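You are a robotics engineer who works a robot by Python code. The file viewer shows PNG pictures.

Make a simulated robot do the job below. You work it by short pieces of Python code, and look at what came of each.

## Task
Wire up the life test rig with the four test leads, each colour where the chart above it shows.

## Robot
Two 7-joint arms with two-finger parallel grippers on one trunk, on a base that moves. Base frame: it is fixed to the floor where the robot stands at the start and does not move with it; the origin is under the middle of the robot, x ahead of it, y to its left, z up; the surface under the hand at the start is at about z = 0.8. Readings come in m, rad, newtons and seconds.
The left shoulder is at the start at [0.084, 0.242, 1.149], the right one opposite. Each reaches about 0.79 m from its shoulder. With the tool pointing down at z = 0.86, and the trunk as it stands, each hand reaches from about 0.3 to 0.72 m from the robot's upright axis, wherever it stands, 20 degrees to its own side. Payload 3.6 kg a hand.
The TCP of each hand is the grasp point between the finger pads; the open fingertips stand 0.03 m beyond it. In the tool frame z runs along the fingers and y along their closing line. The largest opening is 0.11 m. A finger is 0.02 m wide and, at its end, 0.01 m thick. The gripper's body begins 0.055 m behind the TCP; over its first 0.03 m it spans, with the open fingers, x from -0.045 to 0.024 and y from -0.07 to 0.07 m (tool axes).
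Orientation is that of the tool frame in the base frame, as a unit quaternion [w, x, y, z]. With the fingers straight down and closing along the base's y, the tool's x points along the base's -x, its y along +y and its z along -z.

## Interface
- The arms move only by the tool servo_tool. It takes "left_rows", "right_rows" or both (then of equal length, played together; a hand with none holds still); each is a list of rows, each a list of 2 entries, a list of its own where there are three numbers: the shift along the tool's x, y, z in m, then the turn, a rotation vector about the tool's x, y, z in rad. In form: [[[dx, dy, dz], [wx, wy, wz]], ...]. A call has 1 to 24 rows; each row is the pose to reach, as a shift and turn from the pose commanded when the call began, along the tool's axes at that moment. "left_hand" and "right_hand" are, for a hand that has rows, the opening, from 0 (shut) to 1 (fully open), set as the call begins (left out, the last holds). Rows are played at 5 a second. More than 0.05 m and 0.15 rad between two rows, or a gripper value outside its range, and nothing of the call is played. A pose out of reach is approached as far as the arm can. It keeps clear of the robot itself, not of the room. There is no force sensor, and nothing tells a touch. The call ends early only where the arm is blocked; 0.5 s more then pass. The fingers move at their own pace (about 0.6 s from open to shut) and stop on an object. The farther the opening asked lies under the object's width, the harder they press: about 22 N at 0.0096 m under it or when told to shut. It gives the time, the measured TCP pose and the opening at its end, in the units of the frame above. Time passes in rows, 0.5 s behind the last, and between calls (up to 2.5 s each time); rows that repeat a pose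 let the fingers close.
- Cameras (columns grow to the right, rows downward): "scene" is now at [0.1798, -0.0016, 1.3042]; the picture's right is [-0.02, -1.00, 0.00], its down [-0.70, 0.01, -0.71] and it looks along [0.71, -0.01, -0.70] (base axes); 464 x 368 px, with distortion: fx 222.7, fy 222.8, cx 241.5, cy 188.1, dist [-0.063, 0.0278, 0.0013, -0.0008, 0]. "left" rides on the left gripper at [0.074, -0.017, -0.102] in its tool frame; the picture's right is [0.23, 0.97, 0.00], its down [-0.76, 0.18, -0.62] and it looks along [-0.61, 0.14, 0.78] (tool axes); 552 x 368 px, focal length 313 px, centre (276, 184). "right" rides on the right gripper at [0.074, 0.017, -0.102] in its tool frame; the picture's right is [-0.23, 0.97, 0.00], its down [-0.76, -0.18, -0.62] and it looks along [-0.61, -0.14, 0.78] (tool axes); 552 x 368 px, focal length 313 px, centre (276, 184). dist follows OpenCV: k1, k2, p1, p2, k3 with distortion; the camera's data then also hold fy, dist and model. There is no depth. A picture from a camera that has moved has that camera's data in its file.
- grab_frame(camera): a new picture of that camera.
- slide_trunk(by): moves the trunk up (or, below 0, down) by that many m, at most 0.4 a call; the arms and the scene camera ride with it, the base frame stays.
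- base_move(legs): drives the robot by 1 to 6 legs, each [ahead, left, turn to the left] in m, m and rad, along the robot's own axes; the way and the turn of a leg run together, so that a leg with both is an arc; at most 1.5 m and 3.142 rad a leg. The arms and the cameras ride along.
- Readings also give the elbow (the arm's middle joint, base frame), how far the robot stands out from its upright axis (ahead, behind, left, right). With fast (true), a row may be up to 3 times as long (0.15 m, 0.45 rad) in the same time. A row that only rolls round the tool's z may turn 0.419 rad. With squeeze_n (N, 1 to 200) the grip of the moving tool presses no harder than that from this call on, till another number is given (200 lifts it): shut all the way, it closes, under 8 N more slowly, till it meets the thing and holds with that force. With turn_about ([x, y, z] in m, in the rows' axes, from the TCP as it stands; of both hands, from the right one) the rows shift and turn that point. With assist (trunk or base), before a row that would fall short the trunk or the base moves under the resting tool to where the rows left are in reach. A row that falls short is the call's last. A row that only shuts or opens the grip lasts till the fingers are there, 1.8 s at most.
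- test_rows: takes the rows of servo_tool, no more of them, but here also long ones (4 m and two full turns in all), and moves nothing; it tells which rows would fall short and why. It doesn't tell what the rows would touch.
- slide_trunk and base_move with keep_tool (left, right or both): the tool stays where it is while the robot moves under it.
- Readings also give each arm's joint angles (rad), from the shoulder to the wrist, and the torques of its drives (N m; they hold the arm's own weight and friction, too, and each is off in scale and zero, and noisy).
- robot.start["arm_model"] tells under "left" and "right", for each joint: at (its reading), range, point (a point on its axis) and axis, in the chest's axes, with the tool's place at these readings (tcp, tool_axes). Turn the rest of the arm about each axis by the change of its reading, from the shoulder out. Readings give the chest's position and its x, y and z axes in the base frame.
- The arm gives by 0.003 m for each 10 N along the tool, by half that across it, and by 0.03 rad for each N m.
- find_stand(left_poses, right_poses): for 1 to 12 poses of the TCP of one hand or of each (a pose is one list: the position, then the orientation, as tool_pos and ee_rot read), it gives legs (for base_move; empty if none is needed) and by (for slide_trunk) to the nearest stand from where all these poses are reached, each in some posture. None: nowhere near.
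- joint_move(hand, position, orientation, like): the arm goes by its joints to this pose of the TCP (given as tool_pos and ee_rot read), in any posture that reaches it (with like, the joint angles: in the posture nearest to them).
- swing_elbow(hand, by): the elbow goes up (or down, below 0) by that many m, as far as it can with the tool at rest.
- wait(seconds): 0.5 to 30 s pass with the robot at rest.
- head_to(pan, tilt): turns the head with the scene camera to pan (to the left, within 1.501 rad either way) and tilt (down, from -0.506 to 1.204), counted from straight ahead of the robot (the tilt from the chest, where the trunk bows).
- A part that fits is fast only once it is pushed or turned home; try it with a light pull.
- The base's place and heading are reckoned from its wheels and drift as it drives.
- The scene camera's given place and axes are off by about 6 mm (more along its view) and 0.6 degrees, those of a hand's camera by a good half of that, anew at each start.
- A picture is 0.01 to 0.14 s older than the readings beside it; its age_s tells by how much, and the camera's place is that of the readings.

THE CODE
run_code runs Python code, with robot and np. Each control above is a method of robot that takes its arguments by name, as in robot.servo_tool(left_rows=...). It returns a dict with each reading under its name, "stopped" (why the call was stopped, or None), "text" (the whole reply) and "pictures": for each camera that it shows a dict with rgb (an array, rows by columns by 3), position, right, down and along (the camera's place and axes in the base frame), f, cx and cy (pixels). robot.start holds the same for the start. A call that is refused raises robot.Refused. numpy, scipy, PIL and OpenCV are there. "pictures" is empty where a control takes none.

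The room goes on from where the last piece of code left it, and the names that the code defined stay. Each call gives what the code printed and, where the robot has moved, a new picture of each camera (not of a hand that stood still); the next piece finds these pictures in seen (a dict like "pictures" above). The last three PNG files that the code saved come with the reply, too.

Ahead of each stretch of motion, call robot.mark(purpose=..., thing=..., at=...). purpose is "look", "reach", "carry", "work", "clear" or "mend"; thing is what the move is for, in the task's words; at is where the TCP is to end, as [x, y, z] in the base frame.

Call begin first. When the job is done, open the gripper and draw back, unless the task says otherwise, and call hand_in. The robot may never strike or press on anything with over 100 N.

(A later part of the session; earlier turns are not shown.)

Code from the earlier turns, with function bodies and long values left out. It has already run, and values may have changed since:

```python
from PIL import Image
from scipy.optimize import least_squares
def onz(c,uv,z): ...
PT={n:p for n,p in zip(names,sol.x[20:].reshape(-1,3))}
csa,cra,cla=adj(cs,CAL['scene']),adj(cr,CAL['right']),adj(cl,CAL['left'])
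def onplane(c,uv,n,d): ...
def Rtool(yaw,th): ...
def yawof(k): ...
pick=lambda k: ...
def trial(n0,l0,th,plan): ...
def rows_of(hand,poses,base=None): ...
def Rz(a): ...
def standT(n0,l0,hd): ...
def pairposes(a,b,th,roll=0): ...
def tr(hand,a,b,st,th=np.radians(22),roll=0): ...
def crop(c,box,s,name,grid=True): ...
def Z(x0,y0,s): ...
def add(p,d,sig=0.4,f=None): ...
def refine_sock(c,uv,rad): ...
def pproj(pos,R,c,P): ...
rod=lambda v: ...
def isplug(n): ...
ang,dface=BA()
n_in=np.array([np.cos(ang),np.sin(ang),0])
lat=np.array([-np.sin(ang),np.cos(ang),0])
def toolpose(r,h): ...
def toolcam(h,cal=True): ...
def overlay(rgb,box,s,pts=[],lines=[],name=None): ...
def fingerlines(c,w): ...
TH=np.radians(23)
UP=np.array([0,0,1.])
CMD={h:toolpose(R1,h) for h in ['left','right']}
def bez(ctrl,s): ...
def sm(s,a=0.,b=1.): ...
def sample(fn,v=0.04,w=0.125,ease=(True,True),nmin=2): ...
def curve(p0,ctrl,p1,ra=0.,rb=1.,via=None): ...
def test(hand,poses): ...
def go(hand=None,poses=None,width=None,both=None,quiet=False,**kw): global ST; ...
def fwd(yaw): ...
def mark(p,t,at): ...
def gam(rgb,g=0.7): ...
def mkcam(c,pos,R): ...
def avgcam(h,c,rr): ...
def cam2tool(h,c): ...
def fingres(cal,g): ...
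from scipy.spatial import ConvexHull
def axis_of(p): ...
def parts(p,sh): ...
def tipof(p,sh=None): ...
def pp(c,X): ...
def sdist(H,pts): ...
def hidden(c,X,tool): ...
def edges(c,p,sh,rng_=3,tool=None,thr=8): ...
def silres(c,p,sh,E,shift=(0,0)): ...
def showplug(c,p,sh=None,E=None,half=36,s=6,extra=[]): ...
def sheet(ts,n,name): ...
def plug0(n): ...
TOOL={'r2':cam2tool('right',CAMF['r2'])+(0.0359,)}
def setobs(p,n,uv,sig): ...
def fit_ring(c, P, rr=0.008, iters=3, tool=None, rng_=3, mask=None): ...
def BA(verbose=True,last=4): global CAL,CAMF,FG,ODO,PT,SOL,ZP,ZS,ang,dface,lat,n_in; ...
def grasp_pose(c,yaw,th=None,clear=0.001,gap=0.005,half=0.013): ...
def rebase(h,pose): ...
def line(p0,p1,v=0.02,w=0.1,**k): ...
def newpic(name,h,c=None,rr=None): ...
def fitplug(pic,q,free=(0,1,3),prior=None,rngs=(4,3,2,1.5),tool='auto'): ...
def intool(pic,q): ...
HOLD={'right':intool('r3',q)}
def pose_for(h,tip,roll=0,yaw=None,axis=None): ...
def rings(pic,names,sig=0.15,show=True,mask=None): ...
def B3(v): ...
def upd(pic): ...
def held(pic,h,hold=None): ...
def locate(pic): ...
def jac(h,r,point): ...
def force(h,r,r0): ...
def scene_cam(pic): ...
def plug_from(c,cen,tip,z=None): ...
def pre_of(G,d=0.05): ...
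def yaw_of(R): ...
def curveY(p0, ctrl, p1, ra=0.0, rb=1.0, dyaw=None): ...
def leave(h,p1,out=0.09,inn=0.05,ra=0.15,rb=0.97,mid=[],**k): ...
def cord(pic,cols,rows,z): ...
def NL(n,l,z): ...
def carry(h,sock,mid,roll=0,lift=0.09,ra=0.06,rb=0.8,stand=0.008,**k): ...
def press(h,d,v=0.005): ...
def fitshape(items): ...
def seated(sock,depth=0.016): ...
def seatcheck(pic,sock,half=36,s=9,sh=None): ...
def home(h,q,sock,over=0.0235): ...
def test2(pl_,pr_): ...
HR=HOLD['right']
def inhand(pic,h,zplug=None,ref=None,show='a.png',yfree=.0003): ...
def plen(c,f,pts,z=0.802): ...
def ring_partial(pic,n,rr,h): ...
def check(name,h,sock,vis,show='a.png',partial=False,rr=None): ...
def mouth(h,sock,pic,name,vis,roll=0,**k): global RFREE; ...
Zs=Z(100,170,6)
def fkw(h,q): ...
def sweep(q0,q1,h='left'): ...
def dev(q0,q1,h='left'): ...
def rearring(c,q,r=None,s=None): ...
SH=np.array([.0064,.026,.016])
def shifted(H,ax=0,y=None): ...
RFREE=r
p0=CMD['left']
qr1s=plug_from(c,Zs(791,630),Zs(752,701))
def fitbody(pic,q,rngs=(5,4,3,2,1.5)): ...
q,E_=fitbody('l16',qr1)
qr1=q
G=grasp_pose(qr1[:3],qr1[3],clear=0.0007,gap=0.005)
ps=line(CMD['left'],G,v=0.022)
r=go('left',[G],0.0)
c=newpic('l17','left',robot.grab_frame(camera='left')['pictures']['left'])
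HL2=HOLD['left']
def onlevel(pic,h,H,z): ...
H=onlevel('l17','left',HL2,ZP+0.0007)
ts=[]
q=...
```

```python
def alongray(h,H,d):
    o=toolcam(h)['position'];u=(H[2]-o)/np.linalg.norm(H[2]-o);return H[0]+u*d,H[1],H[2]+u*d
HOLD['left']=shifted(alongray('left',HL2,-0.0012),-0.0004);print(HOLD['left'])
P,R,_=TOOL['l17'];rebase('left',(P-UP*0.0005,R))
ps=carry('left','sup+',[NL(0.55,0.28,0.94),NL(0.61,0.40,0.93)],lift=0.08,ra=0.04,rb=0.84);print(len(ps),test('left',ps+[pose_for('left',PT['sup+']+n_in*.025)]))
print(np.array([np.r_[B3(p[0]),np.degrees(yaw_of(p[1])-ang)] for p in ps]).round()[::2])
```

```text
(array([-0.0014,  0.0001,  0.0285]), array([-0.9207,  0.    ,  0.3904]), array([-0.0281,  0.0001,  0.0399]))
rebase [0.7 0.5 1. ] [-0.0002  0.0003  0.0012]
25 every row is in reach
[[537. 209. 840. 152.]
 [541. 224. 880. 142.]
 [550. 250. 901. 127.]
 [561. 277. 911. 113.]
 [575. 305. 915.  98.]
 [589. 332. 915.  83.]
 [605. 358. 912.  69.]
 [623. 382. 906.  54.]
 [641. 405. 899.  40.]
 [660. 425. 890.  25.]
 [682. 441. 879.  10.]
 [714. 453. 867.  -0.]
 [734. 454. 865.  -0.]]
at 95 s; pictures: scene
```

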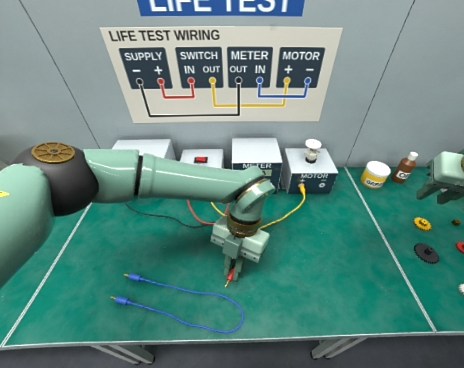

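```python
def carry(h,sock,mid,roll=0,lift=0.09,ra=0.06,rb=0.8,stand=0.008,v=0.034,w=0.138,**k):
    p0=CMD[h];pre=pose_for(h,PT[sock]-n_in*stand,roll)
    fn=curveY(p0,[p0[0]+UP*lift]+mid+[pre[0]-n_in*0.06+UP*0.012,pre[0]-n_in*0.035],pre,ra,rb,**k)
    return sample(fn,v=v,w=w)
ps=carry('left','sup+',[NL(0.55,0.28,0.94),NL(0.61,0.40,0.93)],lift=0.08,ra=0.04,rb=0.84);print(len(ps))
mark('carry','red test lead',pose_for('left',PT['sup+']+n_in*0.016)[0])
r=go('left',ps);RFREE=r
def ring_part(pic,n,rr,q,sig=0.25):
    c=CAMF[pic];P,R,w=TOOL[pic];Hs=[ConvexHull(pp(c,X)) for X in parts(q,SH)[:2 if (tipof(q)-PT[n])@n_in<0.01 else 1]]
    mask=lambda u:np.any([sdist(H,u)<3 for H in Hs],0)|(u[:,0]<5)|(u[:,0]>546)
    Pm,r_,E,rms=fit_ring(c,PT[n],rr,tool=(P,R,w-0.002),rng_=3,mask=mask,iters=2)
    Q=np.array([onplane(c,e,n_in,PT[n]@n_in) for e in E]);xy=np.c_[Q@lat,Q[:,2]]
    s=least_squares(lambda x:(np.linalg.norm(xy-x,axis=1)-rr)*1e3,[Pm@lat,Pm[2]],x_scale=1e-3,loss='soft_l1',f_scale=.15)
    Pm=n_in*(PT[n]@n_in)+lat*s.x[0]+UP*s.x[1];u=pp(c,Pm)[0]
    print(n,'part d mm',B3(Pm-PT[n]),'free r',round(r_*1e3,2),len(E),'rms',np.sqrt(np.mean(s.fun**2)).round(3));setobs(pic,n,u,sig)
    m=u.round().astype(int);return overlay(gam(c['rgb'],.8),(m[0]-30,m[1]-30,m[0]+30,m[1]+30),6,pts=list(E)+[u])
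def check2(name,h,sock,free,plugged,own=True,show='a.png'):
    c=newpic(name,h,robot.grab_frame(camera=h)['pictures'][h]);rr=0.0093 if h=='left' else 0.00915
    for it in range(2):
        ts=[]
        if free and it==0: rings(name,free);locate(name)
        for n in plugged: ts.append(ring_part(name,n,rr,seated(n)))
        if own: ts.append(ring_part(name,sock,rr,held(name,h)))
        locate(name)
    q=held(name,h);print('tip-socket',B3(tipof(q)-PT[sock]),'yaw,pitch',round(q[3]-ang,4),round(q[4],4),'tool-cmd',B3(TOOL[name][0]-CMD[h][0]))
    if show: sheet([showplug(CAMF[name],q,half=36,s=5)]+ts,4,show)
    return q
q=check2('l18','left','sup+',[],['sup-','swIN'])
```

```text
24
left t 100.0 rows 24 pos [0.8289 0.2449 0.8666] err mm [ 1.  -0.9  1.5] rot [-0.0018 -0.005  -0.0008] w 0.0117 q [1.89, 0.677, -2.149, 1.539, -2.077, 0.974, -2.384] tq [14.07, 0.2, 5.7, -2.62, -0.19, -0.2, 0.08]
sup- part d mm [ 0.   -0.24  1.44] free r 9.27 36 rms 0.062
swIN part d mm [-0.   1.   1.2] free r 9.13 38 rms 0.125
sup+ part d mm [-0.    0.26  1.28] free r 9.34 19 rms 0.038
locate [-1.01 -0.33 -0.67] [-0.0006  0.0007  0.0002] rms 0.23
sup- part d mm [-0.   -0.1   0.14] free r 9.32 37 rms 0.061
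swIN part d mm [-0.    0.07  0.05] free r 9.19 38 rms 0.092
sup+ part d mm [-0.    0.08  0.02] free r 9.38 19 rms 0.04
locate [-1.08 -0.38 -0.67] [-0.0005  0.0007  0.0004] rms 0.32
tip-socket [-7.59 -1.03  1.07] yaw,pitch -0.0013 0.0042 tool-cmd [ 0.3  -0.96  0.89]
at 100 s; pictures: scene, left, a.png
```

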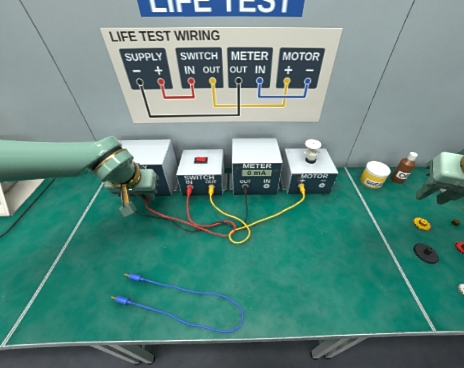

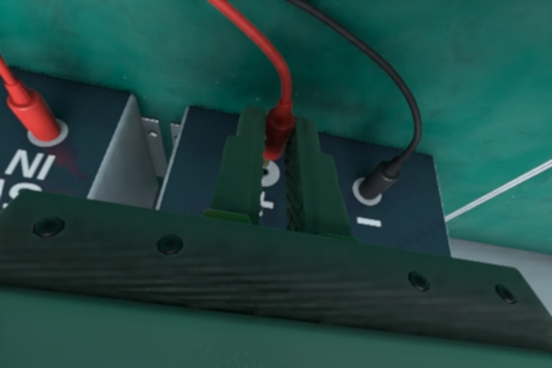

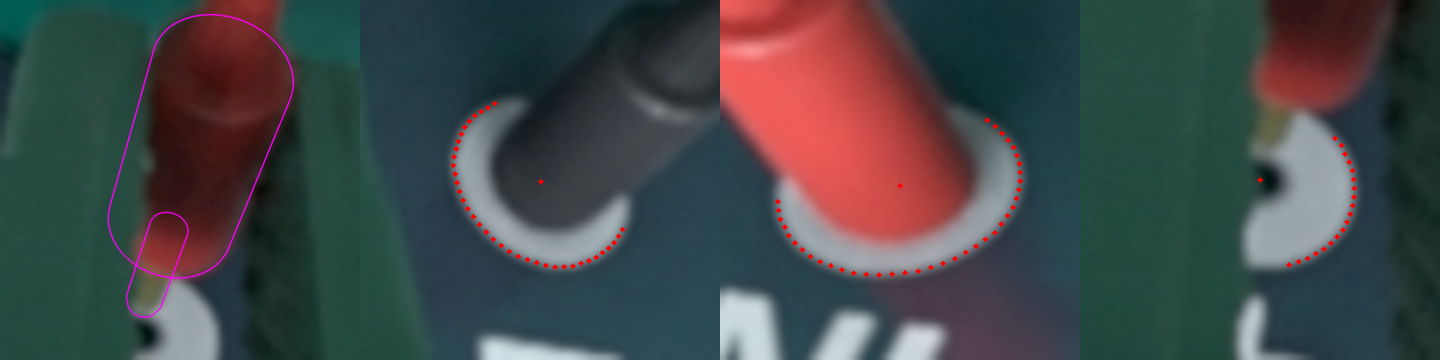

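```python
def tomouth(h,sock,pic,roll=0):
    global RFREE
    rebase(h,TOOL[pic][:2])
    tg=pose_for(h,PT[sock]-n_in*0.0025,roll)
    RFREE=go(h,line(CMD[h],tg,v=0.004,ease=(False,False)))
mark('work','red test lead',pose_for('left',PT['sup+']+n_in*0.016)[0])
tomouth('left','sup+','l18')
q=check2('l19','left','sup+',[],['sup-','swIN'])
```

```text
rebase [ 0.  -1.   0.9] [-0.002  -0.0039 -0.0013]
left t 100.7 rows 2 pos [0.8327 0.2438 0.8644] err mm [-0.5 -0.5 -0.7] rot [-0.0016 -0.0031 -0.0009] w 0.0117 q [1.88, 0.667, -2.143, 1.511, -2.061, 0.967, -2.403] tq [14.08, 0.16, 5.86, -2.55, -0.17, -0.33, 0.13]
sup- part d mm [-0.   -0.92  1.  ] free r 9.27 37 rms 0.047
swIN part d mm [-0.   -0.32  0.79] free r 9.14 37 rms 0.116
sup+ part d mm [-0.   -0.62  0.85] free r 9.4 18 rms 0.037
locate [-0.48  0.55 -0.57] [-0.0002  0.0004  0.0008] rms 0.2
sup- part d mm [ 0.   -0.07  0.1 ] free r 9.31 37 rms 0.045
swIN part d mm [-0.    0.    0.04] free r 9.19 38 rms 0.102
sup+ part d mm [-0.    0.05 -0.02] free r 9.39 18 rms 0.029
locate [-0.5   0.53 -0.59] [-0.0001  0.0003  0.0009] rms 0.28
tip-socket [-3.12  0.14 -0.83] yaw,pitch -0.0 0.0032 tool-cmd [-0.7   0.17 -0.96]
at 101 s; pictures: scene, left, a.png
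```

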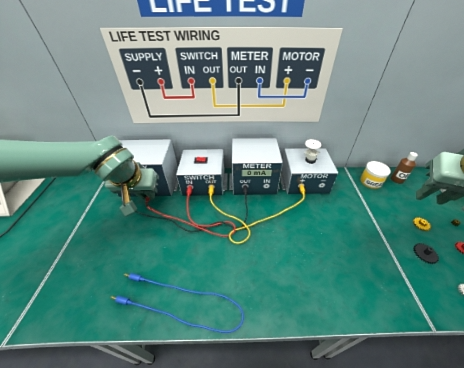

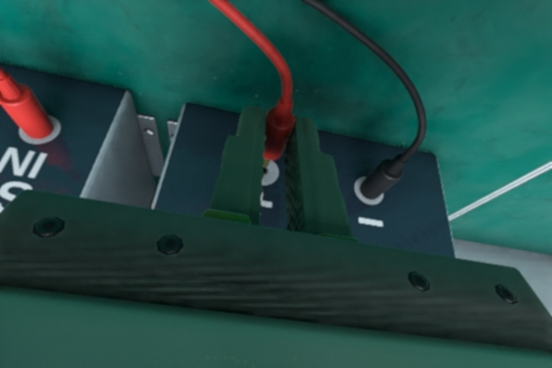

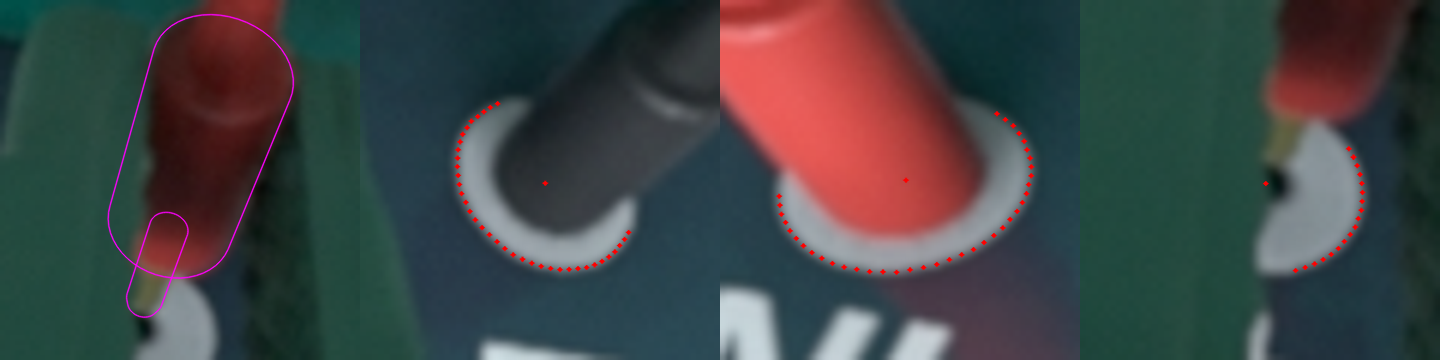

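```python
home('left',q,'sup+',over=0.0235)
q=check2('l20','left','sup+',[],['sup-'],own=False,show=None)
Image.fromarray(np.hstack([showplug(CAMF[p],held(p,'left'),half=36,s=8) for p in ['l14','l20']])).save('a.png')
```

```text
left t 102.5 rows 8 pos [0.8533 0.2383 0.8659] err mm [-5.6  1.1  0.1] rot [ 0.0023  0.0107 -0.0006] w 0.0117 q [1.854, 0.613, -2.119, 1.377, -1.965, 0.972, -2.524] tq [17.33, -0.23, 7.75, -7.15, -1.21, -2.44, 0.1]
force [14.7 -1.2 -2.9]
sup- part d mm [-0.   -0.84  1.25] free r 9.23 38 rms 0.068
locate [-0.7   0.36 -0.65] [-0.0002  0.0003  0.0004] rms 0.19
sup- part d mm [ 0.   -0.07  0.1 ] free r 9.27 37 rms 0.048
locate [-0.73  0.38 -0.68] [-0.0002  0.0004  0.0005] rms 0.2
tip-socket [16.79  0.1  -0.02] yaw,pitch -0.0011 -0.0116 tool-cmd [-7.03  0.3  -0.21]
at 102 s; pictures: scene, left, a.png
```

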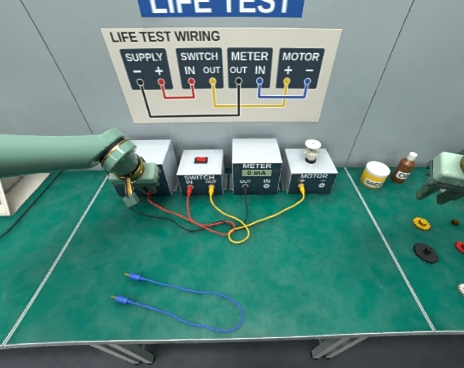

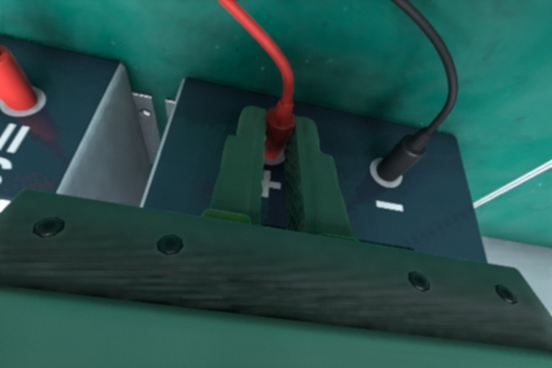

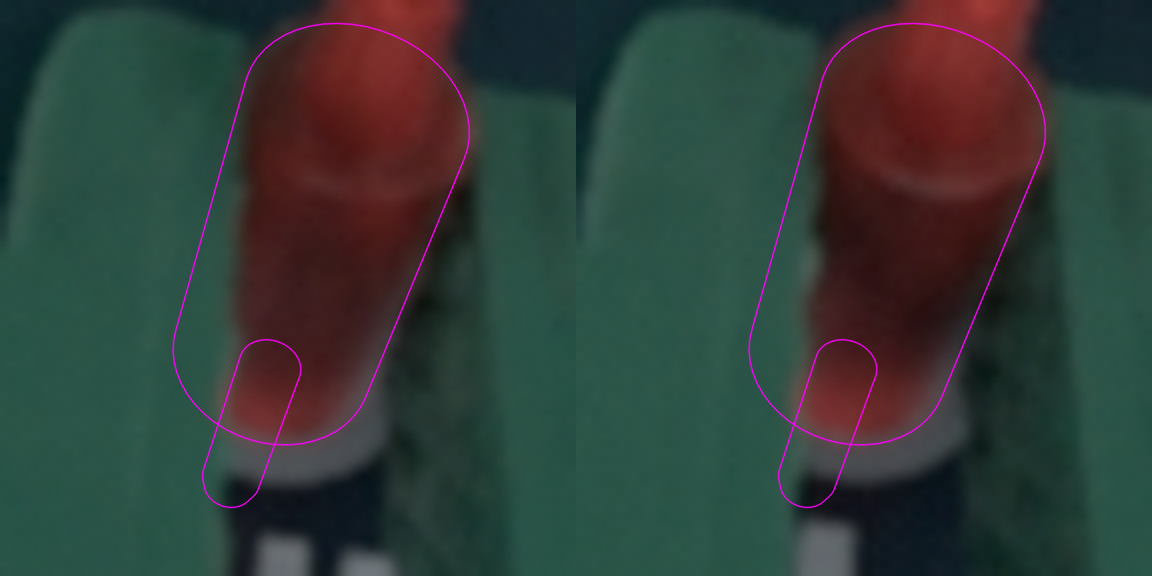

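```python
press('left',-0.0097)
q=check2('l21','left','sup+',[],['sup-'],own=False,show=None)
Image.fromarray(np.hstack([showplug(CAMF[p],held(p,'left'),half=36,s=8) for p in ['l20','l21']])).save('a.png')
SH=np.array([.0064,.026,.016])
qu1,E1=fitbody('l16',plug0('u1'));qu2,E2=fitbody('l16',plug0('u2'))
print(B3(qu1[:3]),B3(qu2[:3]),np.degrees(qu1[3]-ang),np.degrees(qu2[3]-ang),B3(PT['u1']),B3(PT['u2']),np.degrees(yawof('u1')-ang),np.degrees(yawof('u2')-ang))
qu1,qu2=plug0('u1'),plug0('u2')
lpark=(NL(0.66,0.64,1.0),Rtool(ang+0.6,TH))
pl_=leave('left',lpark,out=0.13,inn=0,ra=0.2);print(len(pl_))
for nm,qu,dy in [('u2',qu2,0),('u1',qu1,0),('u2',qu2,0.1),('u1',qu1,0.1),('u1',qu1,0.25)]:
    G=grasp_pose(qu[:3],qu[3]+dy);pre=pre_of(G)
    pr_=sample(curveY(CMD['right'],[NL(0.55,0.1,1.02),pre[0]-G[1][:,2]*0.08],pre,0.1,0.97),v=0.042,w=0.135)
    print(nm,dy,len(pr_),test2(pl_,pr_+[G]))
print(test('left',[(NL(.6,.3,.93),Rtool(ang+1.2,TH)),pose_for('left',PT['metIN']-n_in*.04),pose_for('left',PT['metIN']+n_in*.025)]))
```

```text
left t 103.2 rows 2 pos [0.8523 0.2393 0.8643] err mm [ 2.8 -0.5 -1.5] rot [ 0.0009 -0.0054 -0.0043] w 0.0117 q [1.861, 0.63, -2.124, 1.415, -2.007, 0.96, -2.475] tq [12.7, 1.13, 4.82, -1.78, 0.24, 0.48, 0.09]
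force [-4.8  1.4  0.5]
sup- part d mm [-0.    0.31  0.36] free r 9.28 37 rms 0.038
locate [-0.03 -0.31 -0.31] [-0.0002  0.0001 -0.    ] rms 0.08
sup- part d mm [-0.    0.01  0.02] free r 9.27 37 rms 0.04
locate [-0.03 -0.31 -0.32] [-0.0002  0.0001 -0.    ] rms 0.09
tip-socket [16.6   0.1   0.07] yaw,pitch -0.0037 0.0055 tool-cmd [ 2.04  0.36 -0.82]
fit [0.5754 0.3184 0.8055 0.7796 0.    ] bloom 0.02 rms 2.46
fit [0.6192 0.2894 0.8057 1.1551 0.    ] bloom -0.02 rms 0.97
[471.68 458.16 805.54] [521.63 441.73 805.7 ] 59.87522944652281 81.39342856849383 [474.07 448.73 805.54] [523.99 436.5  805.7 ] 76.19225652961408 75.60595679635419
10
u2 0 20 every row is in reach
u1 0 20 every row is in reach
u2 0.1 20 right hand would fall short: row 19, 20, 21 (row 19: joint 7 at its end (1 is at the shoulder); short by 0.006 m and 0.035 rad; another posture of the arm reaches the last pose; with assist the robot looks for a place from which the rows are in reach)
u1 0.1 21 every row is in reach
u1 0.25 21 right hand would fall short: row 20, 21, 22 (row 20: joint 7 at its end (1 is at the shoulder); short by 0.015 m and 0.07 rad; another posture of the arm reaches the last pose; with assist the robot looks for a place from which the rows are in reach)
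every row is in reach
at 103 s; pictures: scene, a.png
```

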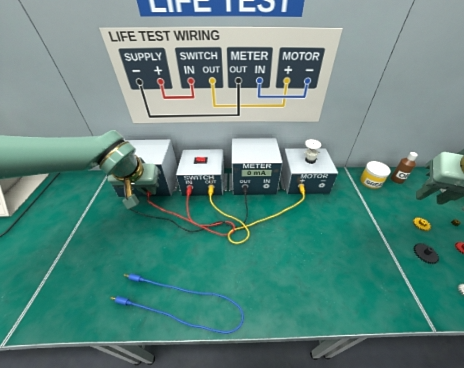

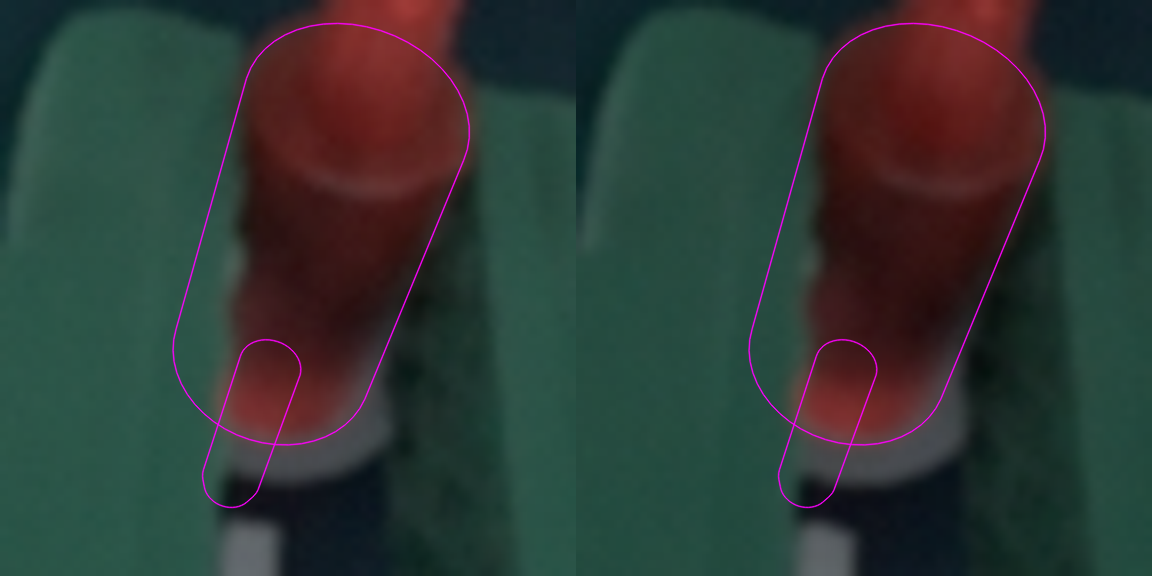

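```python
print('sign',[B3(onz(csa,uv,0.799)) for uv in [(110,129),(72,150),(45,143)]])
lpark=(NL(0.61,0.62,0.99),Rtool(ang+0.8,TH))
pl_=leave('left',lpark,out=0.13,inn=0,ra=0.15)
G=grasp_pose(qu2[:3],qu2[3]-0.01);pre=pre_of(G)
pr_=sample(curveY(CMD['right'],[NL(0.56,0.1,1.02),pre[0]-G[1][:,2]*0.08],pre,0.1,0.97),v=0.042,w=0.135)
print(len(pl_),len(pr_),test2(pl_,pr_+[G]))
mark('clear','red test lead',lpark[0])
go('left',[CMD['left']],0.03)
mark('reach','blue test lead',G[0])
r=go(both={'left':(pl_,None),'right':(pr_,None)})
c=newpic('r27','right',robot.grab_frame(camera='right')['pictures']['right'])
ts=[];out=[]
for q0 in (qu2,qu1):
    q,E_,rms,sd=fitplug('r27',q0,rngs=(6,4,3,2,1.5));print(q,rms,B3(q[:3]-q0[:3]),q[3]-q0[3]);ts.append(showplug(c,q,E=E_,half=45,s=7));out.append(q)
sheet(ts,2,'a.png')
```

```text
sign [array([900.47, 831.26, 799.  ]), array([723.27, 876.75, 799.  ]), array([ 739.48, 1029.98,  799.  ])]
11 20 every row is in reach
left t 103.9 rows 1 pos [0.8496 0.2418 0.8649] err mm [ 0.1  2.  -0.9] rot [ 0.0013  0.0005 -0.0025] w 0.0299 q [1.861, 0.63, -2.126, 1.417, -2.0, 0.965, -2.482] tq [14.64, -0.39, 5.61, -3.15, 0.01, -0.18, 0.07]
left t 108.3 rows 20 pos [0.7504 0.4377 0.9891] err mm [-0.9 -0.5 -0.9] rot [-0.0027  0.0063 -0.0019] w 0.0299 q [2.32, 1.218, -2.203, 1.976, -2.337, 1.669, -2.098] tq [9.06, -3.48, 6.21, -2.66, -0.16, -0.18, 0.11]
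right t 108.3 rows 20 pos [0.6028 0.2546 0.8784] err mm [-1.  -1.1  0.7] rot [-0.0048  0.0057  0.0033] w 0.0297 q [1.703, -0.225, -1.834, 1.454, -2.061, 1.115, -2.991] tq [20.87, -0.98, 5.31, 0.14, -0.1, -0.12, -0.03]
[0.6207 0.2828 0.8057 1.0478 0.    ] 0.27019388494077373 [ 0.79 -0.75  0.  ] -0.00626625713340756
[0.5753 0.3083 0.8055 1.0556 0.    ] 0.39974813441670315 [ 0.2  -0.28  0.  ] -0.008730264644299268
at 108 s; pictures: scene, right, left, a.png
```

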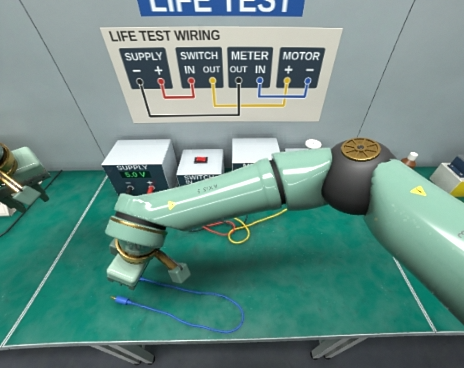

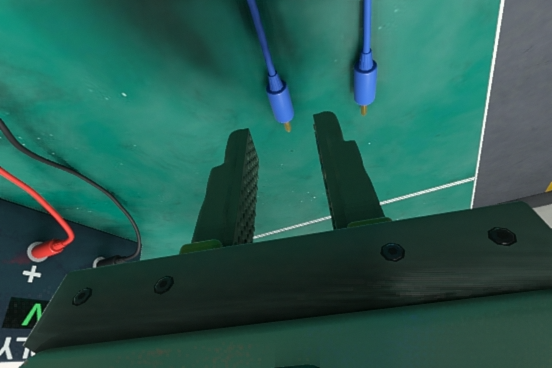

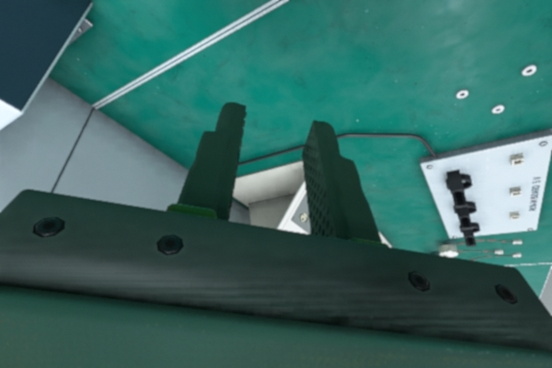

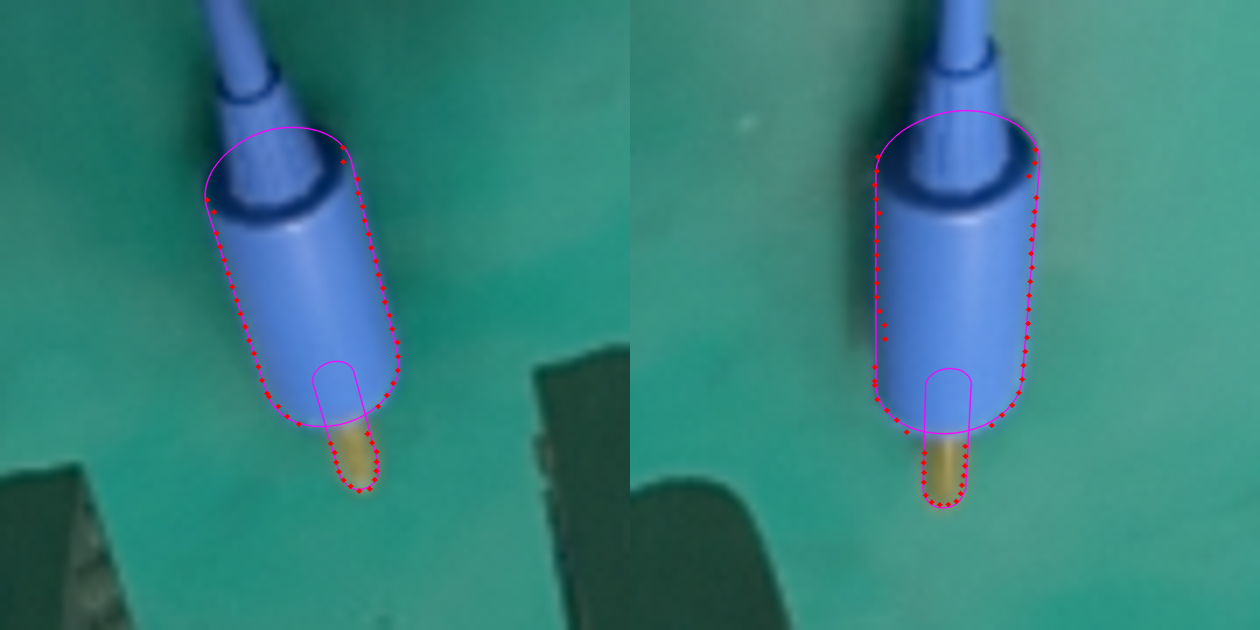

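```python
qu2,qu1=out;qu2[2]=ZP
rebase('right',TOOL['r27'][:2])
for dy in (-0.015,-0.04,-0.07):
    G=grasp_pose(qu2[:3],qu2[3]+dy,clear=0.0008);ps=line(CMD['right'],G,v=0.022);t=test('right',ps);print(dy,t)
    if t.startswith('every'): break
if t.startswith('every'):
    go('right',ps)
    r=go('right',[G],0.0)
    c=newpic('r28','right',robot.grab_frame(camera='right')['pictures']['right']);print(TOOL['r28'][0],G[0])
    HOLD['right']=inhand('r28','right',ZP+0.0002,ref=HR)
```

```text
rebase [-1.  -0.6  0.8] [-0.0047  0.0074  0.004 ]
-0.015 every row is in reach
right t 109.5 rows 5 pos [0.6139 0.2721 0.8317] err mm [-0.2  0.4  0.3] rot [-0.0032 -0.001   0.0017] w 0.0299 q [1.581, -0.302, -1.883, 1.283, -2.105, 1.056, -3.018] tq [18.42, -2.52, 4.36, -0.06, -0.06, -0.1, -0.01]
right t 110.0 rows 1 pos [0.6143 0.2719 0.8319] err mm [0.2 0.2 0.5] rot [-0.0032 -0.001   0.0017] w 0.0115 q [1.581, -0.302, -1.881, 1.283, -2.103, 1.056, -3.019] tq [18.24, -2.09, 5.14, 0.02, -0.03, -0.25, -0.04]
[0.6146 0.272  0.8317] [0.6141 0.2717 0.8314]
edges 11 24 shift [1.01 0.14] in tool (array([-0.002 ,  0.    ,  0.0291]), array([-0.921 , -0.006 ,  0.3896]), array([-0.0287, -0.0002,  0.0404]))
at 110 s; pictures: scene, right, a.png
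```

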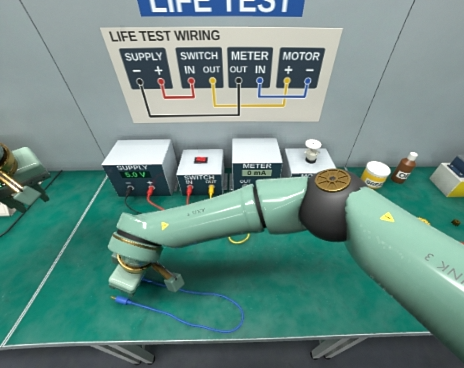

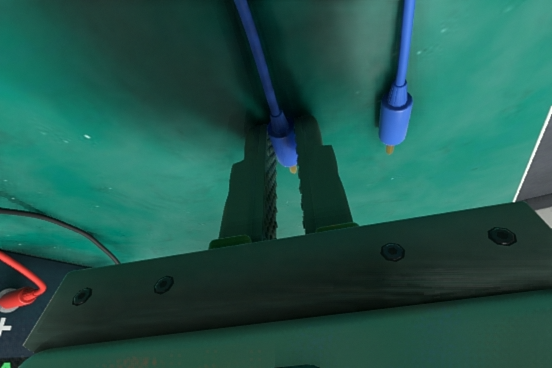

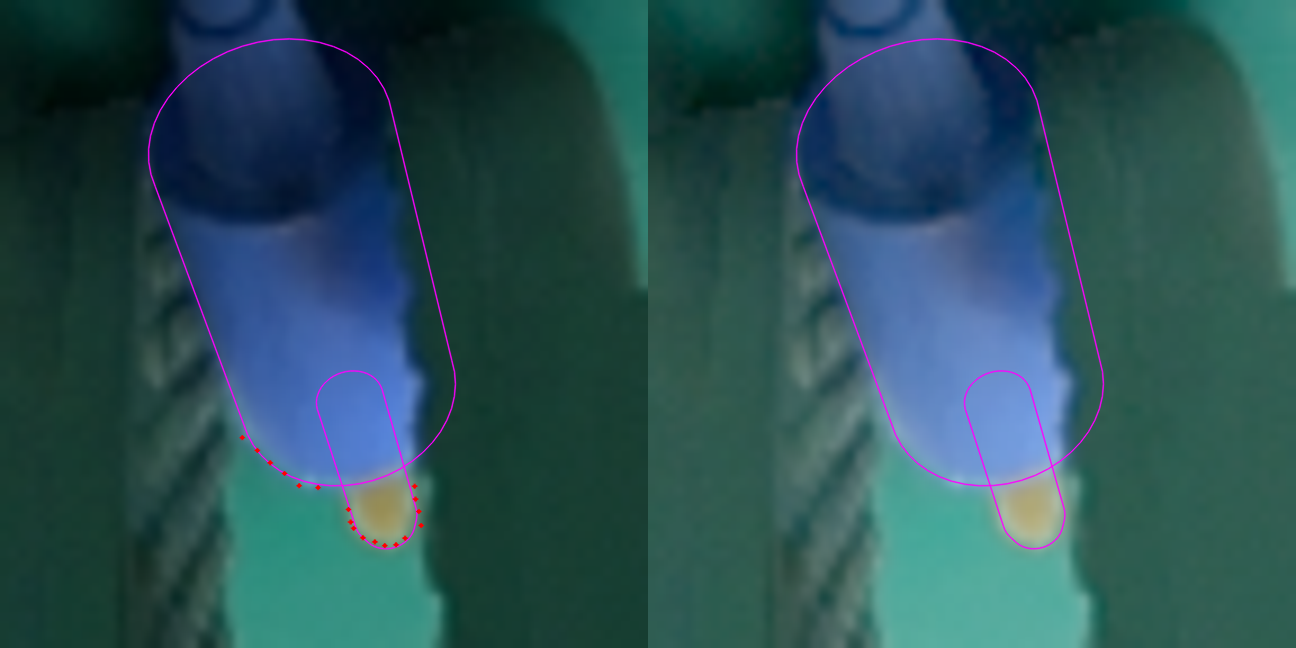

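```python
rebase('right',TOOL['r28'][:2])
ps=carry('right','mot-',[NL(0.52,0.25,0.95),NL(0.54,0.0,0.95),NL(0.63,-0.07,0.93)],lift=0.08,ra=0.0,rb=0.7,v=0.036);print(len(ps),test('right',ps+[pose_for('right',PT['mot-']+n_in*.025)]))
print(np.array([np.r_[B3(p[0]),np.degrees(yaw_of(p[1])-ang)] for p in ps]).round()[::2])
```

```text
rebase [0.5 0.3 0.4] [-0.0015 -0.0002  0.001 ]
20 every row is in reach
[[522. 423. 841.  73.]
 [523. 381. 885.  66.]
 [527. 314. 910.  57.]
 [535. 244. 923.  48.]
 [548. 173. 930.  39.]
 [566. 104. 930.  29.]
 [591.  37. 925.  19.]
 [629. -22. 909.   7.]
 [683. -57. 880.   0.]
 [728. -60. 866.   0.]]
at 110 s; pictures: scene
```

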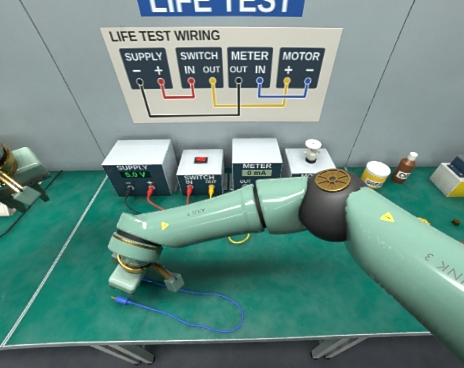

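```python
mark('carry','blue test lead',pose_for('right',PT['mot-']+n_in*0.016)[0])
r=go('right',ps);RFREE=r
q=check2('r29','right','mot-',['metIN'],['mot+'])
```

```text
right t 114.4 rows 20 pos [ 0.6911 -0.2512  0.8635] err mm [-1.2 -0.6 -1.9] rot [ 0.0054 -0.0004  0.0007] w 0.0115 q [1.747, 0.759, -1.918, 1.56, -2.218, 1.124, -2.482] tq [24.27, 0.13, 5.32, -0.35, -0.23, -0.16, -0.04]
Traceback (most recent call last):
  File "code89", line 4, in <module>
    q=check2('r29','right','mot-',['metIN'],['mot+'])
  File "code82", line 22, in check2
    if free and it==0: rings(name,free);locate(name)
                       ~~~~~^^^^^^^^^^^
  File "code22", line 7, in rings
    Pm,rr,E_,rms=fit_ring(c,PT[n],RR_,tool=(P,R,w-0.0008),rng_=3.5,mask=mask)
                 ~~~~~~~~^^^^^^^^^^^^^^^^^^^^^^^^^^^^^^^^^^^^^^^^^^^^^^^^^^^^
  File "code17", line 21, in fit_ring
    E=np.array(E);Q=np.array([onplane(c,e,n_in,P@n_in) for e in E]);xy=np.c_[Q@lat,Q[:,2]]
                                                                             ~^~~~
ValueError: matmul: Input operand 1 has a mismatch in its core dimension 0, with gufunc signature (n?,k),(k,m?)->(n?,m?) (size 3 is different from 0)
at 115 s; pictures: scene, right
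```

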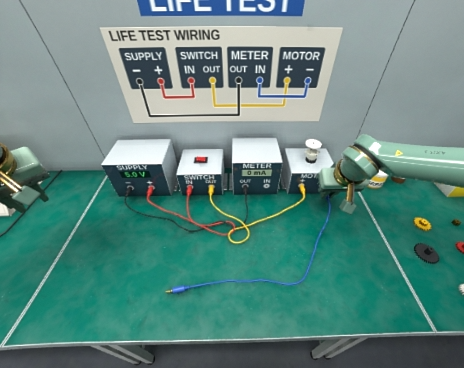

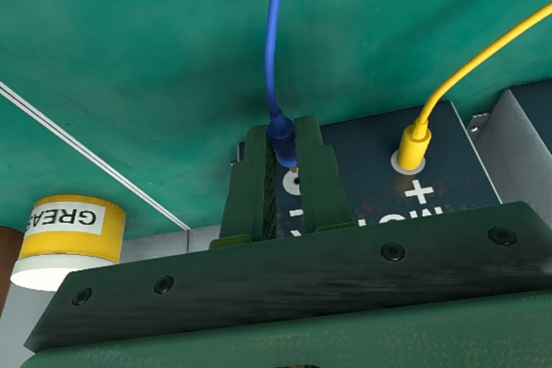

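```python
q=check2('r29','right','mot-',[],['mot+'])
```

```text
mot+ part d mm [-0.   -0.45 -0.7 ] free r 9.19 36 rms 0.053
mot- part d mm [ 0.   -0.59 -0.8 ] free r 9.28 20 rms 0.057
locate [0.32 0.53 0.54] [-0.0002 -0.0003  0.0003] rms 0.19
mot+ part d mm [-0.    0.01  0.01] free r 9.17 37 rms 0.054
mot- part d mm [ 0.   -0.   -0.07] free r 9.27 20 rms 0.056
locate [0.32 0.51 0.55] [-0.0002 -0.0003  0.0003] rms 0.2
tip-socket [-9.22 -0.61 -1.14] yaw,pitch 0.0004 -0.0009 tool-cmd [-1.19 -0.8  -1.11]
at 115 s; pictures: a.png
```

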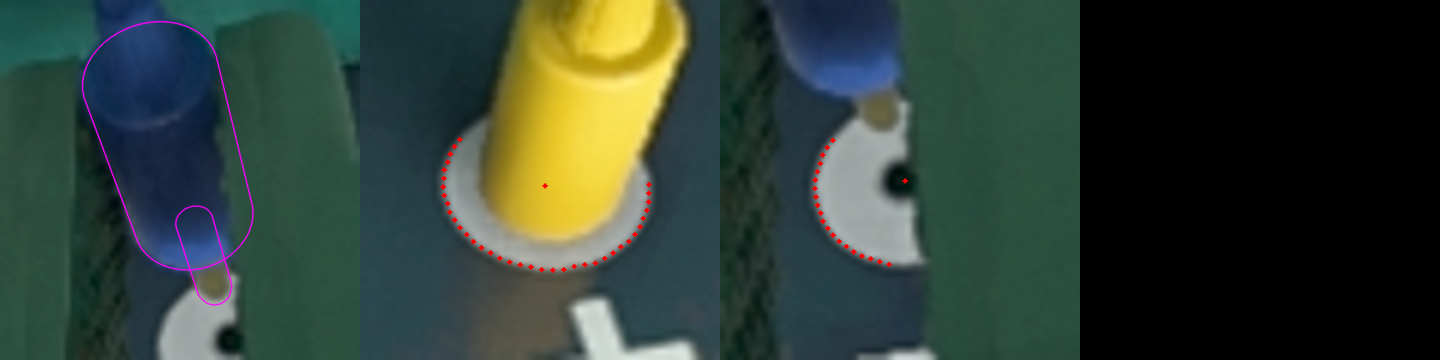

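```python
def tomouth(h,sock,pic,q,gain=0.7):
    global RFREE
    e=tipof(q)-PT[sock];p0=CMD[h];d=-(e-n_in*(e@n_in))*gain+n_in*(-0.003-e@n_in)
    tg=(p0[0]+d,p0[1])
    RFREE=go(h,line(p0,tg,v=0.004,ease=(False,False)))
mark('work','blue test lead',pose_for('right',PT['mot-']+n_in*0.016)[0])
tomouth('right','mot-','r29',q)
q=check2('r30','right','mot-',[],['mot+'])
e=B3(tipof(q)-PT['mot-'])
if np.hypot(e[1],e[2])<1.0:
    home('right',q,'mot-',over=0.0235)
    q=check2('r31','right','mot-',[],['mot+'],own=False,show=None)
    Image.fromarray(np.hstack([showplug(CAMF[p],held(p,'right'),half=36,s=8) for p in ['r30','r31']])).save('b.png')
```

```text
right t 115.5 rows 2 pos [ 0.6975 -0.2523  0.8638] err mm [-0.9 -0.5 -2.4] rot [ 0.0054 -0.0004  0.0007] w 0.0115 q [1.744, 0.744, -1.913, 1.532, -2.206, 1.121, -2.498] tq [24.05, -0.37, 5.72, -0.77, -0.04, -0.09, -0.03]
mot+ part d mm [-0.   -0.57  0.26] free r 9.12 36 rms 0.053
mot- part d mm [ 0.   -0.17  0.3 ] free r 9.34 21 rms 0.068
locate [-0.64  0.27  0.1 ] [0.0003 0.     0.0003] rms 0.34
mot+ part d mm [-0.   -0.08  0.03] free r 9.15 37 rms 0.047
mot- part d mm [-0.    0.01  0.01] free r 9.32 20 rms 0.069
locate [-0.58  0.32  0.06] [0.0001 0.0001 0.0004] rms 0.29
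tip-socket [-3.1   0.5  -1.31] yaw,pitch 0.0018 -0.0007 tool-cmd [-1.29 -0.17 -2.08]
at 116 s; pictures: scene, right, a.png
```

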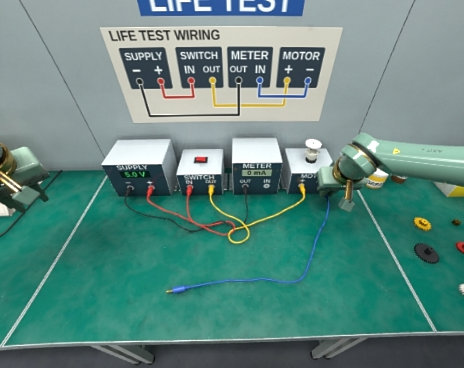

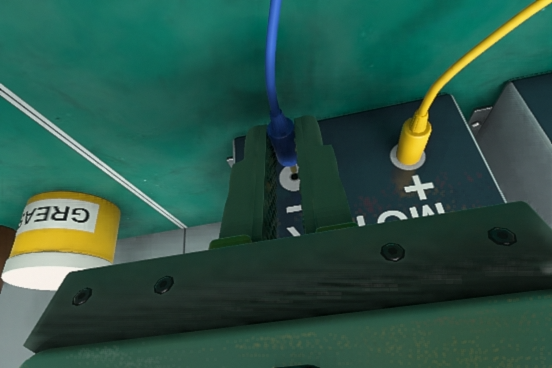

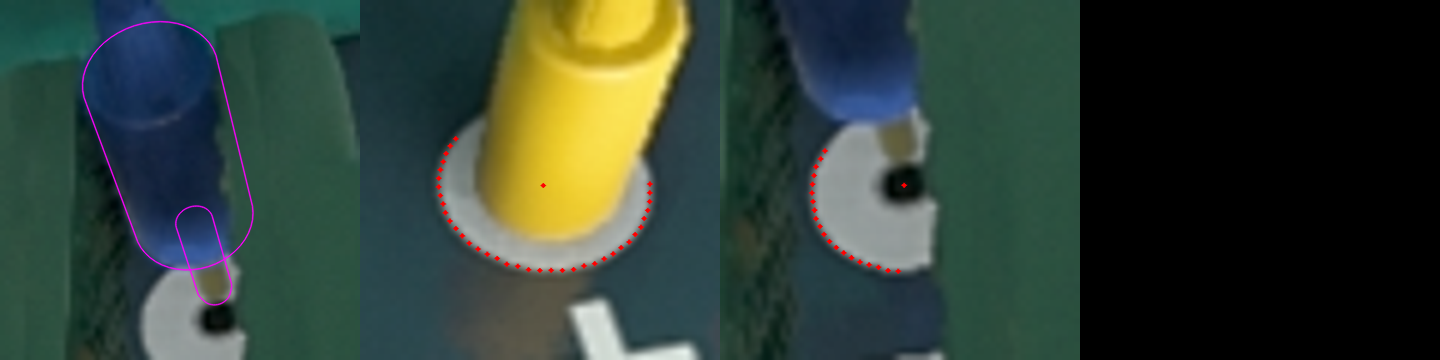

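```python
e=tipof(q)-PT['mot-'];cor=-(e-n_in*(e@n_in))*1.0;p0=CMD['right']
r=go('right',[(p0[0]+cor+n_in*d,p0[1]) for d in (0.001,0.003,0.007,0.011)]);print('force',force('right',r,RFREE))
q=check2('r31','right','mot-',[],['mot+'],own=False,show=None)
if (tipof(q)-PT['mot-'])@n_in>0.0055:
    press('right',0.0155)
    q=check2('r32','right','mot-',[],['mot+'],own=False,show=None)
    Image.fromarray(np.hstack([showplug(CAMF[p],held(p,'right'),half=36,s=8) for p in ['r31','r32']])).save('a.png')
```

```text
right t 116.6 rows 4 pos [ 0.7058 -0.2551  0.866 ] err mm [-3.1  0.  -1.5] rot [0.0076 0.0012 0.0011] w 0.0115 q [1.74, 0.721, -1.906, 1.478, -2.173, 1.117, -2.539] tq [25.91, 0.71, 6.04, -1.13, -0.73, -0.41, 0.04]
force [ 2.5 -1.4  1.6]
mot+ part d mm [-0.   -0.36  0.19] free r 9.11 37 rms 0.059
locate [-0.15  0.29 -0.08] [0.     0.0001 0.0002] rms 0.06
mot+ part d mm [-0.   -0.01  0.01] free r 9.12 37 rms 0.056
locate [-0.15  0.28 -0.09] [0.     0.0001 0.0002] rms 0.06
tip-socket [ 6.06  0.13 -0.1 ] yaw,pitch 0.0011 -0.0041 tool-cmd [-3.05 -0.03 -2.03]
right t 117.8 rows 5 pos [ 0.7164 -0.2583  0.8663] err mm [-7.4  0.9 -1.2] rot [ 0.0137  0.0147 -0.0002] w 0.0115 q [1.731, 0.684, -1.895, 1.398, -2.122, 1.119, -2.599] tq [31.64, 0.56, 7.19, -3.84, -2.16, -1.57, -0.02]
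force [10.2 -3.6  4.9]
mot+ part d mm [-0.    0.11 -0.03] free r 9.18 38 rms 0.055
locate [ 0.04 -0.09  0.01] [-0. -0. -0.] rms 0.02
mot+ part d mm [-0.    0.   -0.01] free r 9.18 37 rms 0.053
locate [ 0.04 -0.09  0.01] [-0. -0. -0.] rms 0.02
tip-socket [16.04 -0.04 -0.06] yaw,pitch -0.0001 -0.0166 tool-cmd [-8.24 -0.21 -1.47]
at 118 s; pictures: scene, right, a.png
```

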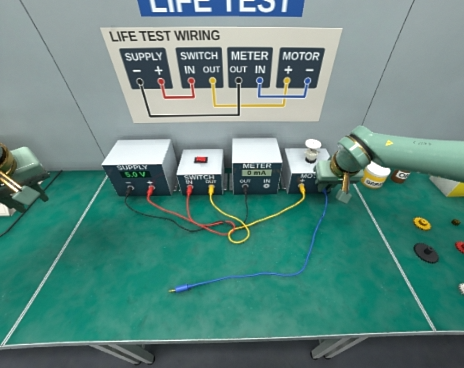

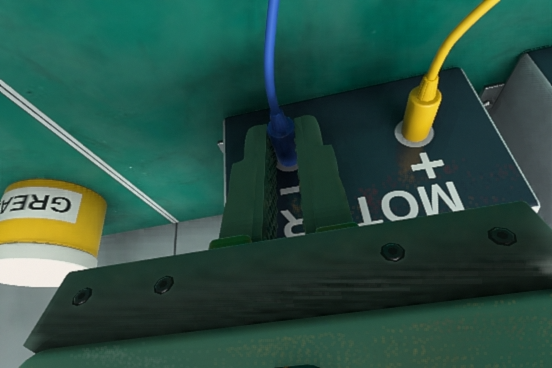

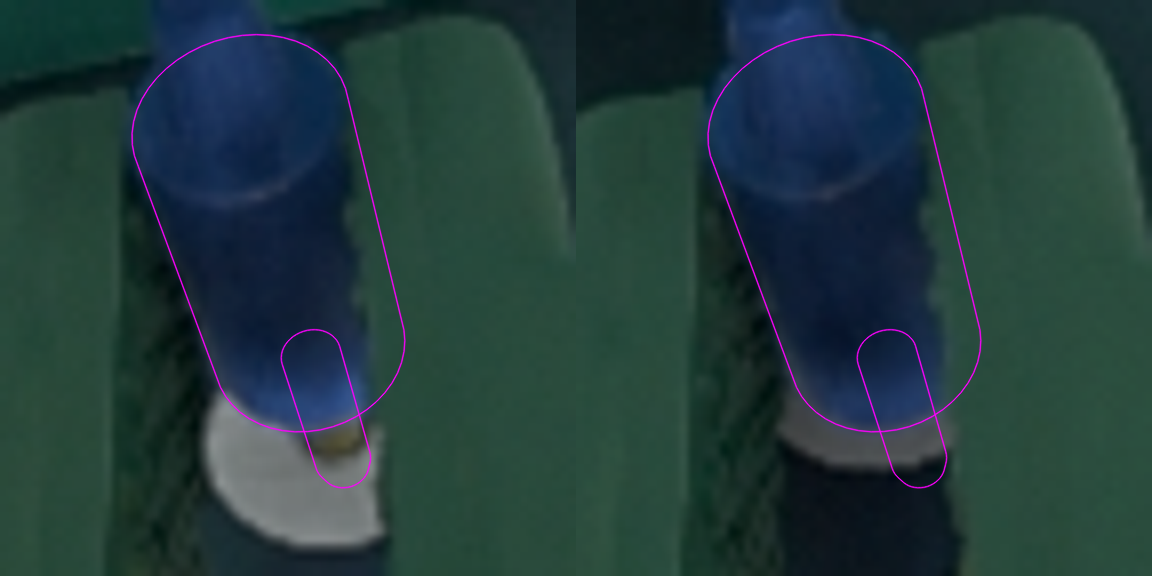

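```python
press('right',-0.0108)
q=check2('r33','right','mot-',[],['mot+'],own=False,show=None)
Image.fromarray(np.hstack([showplug(CAMF[p],held(p,'right'),half=36,s=8) for p in ['r32','r33']])).save('a.png')
c=newpic('s7','scene',robot.grab_frame(camera='scene')['pictures']['scene']);c=scene_cam('s7');crop(c,(110,170,340,315),6,'b.png')
```

```text
right t 118.7 rows 3 pos [ 0.7159 -0.2576  0.8651] err mm [ 2.5 -1.2 -2.4] rot [ 0.0039 -0.0086  0.0026] w 0.0115 q [1.735, 0.703, -1.901, 1.442, -2.168, 1.107, -2.552] tq [23.22, 0.95, 4.88, 0.96, 0.54, 0.39, -0.02]
force [-4.7  0.3  0.9]
mot+ part d mm [-0.   -0.33 -0.32] free r 9.15 37 rms 0.069
locate [0.05 0.33 0.26] [ 0.0002 -0.0001  0.    ] rms 0.07
mot+ part d mm [-0.   -0.01 -0.01] free r 9.14 37 rms 0.068
locate [0.05 0.33 0.26] [ 0.0002 -0.0001  0.    ] rms 0.07
tip-socket [16.6   0.14  0.13] yaw,pitch 0.0025 0.0071 tool-cmd [ 2.5  -0.05 -2.28]
scene sway [0.     0.0001 0.0002] 135
at 119 s; pictures: scene, a.png, b.png
```

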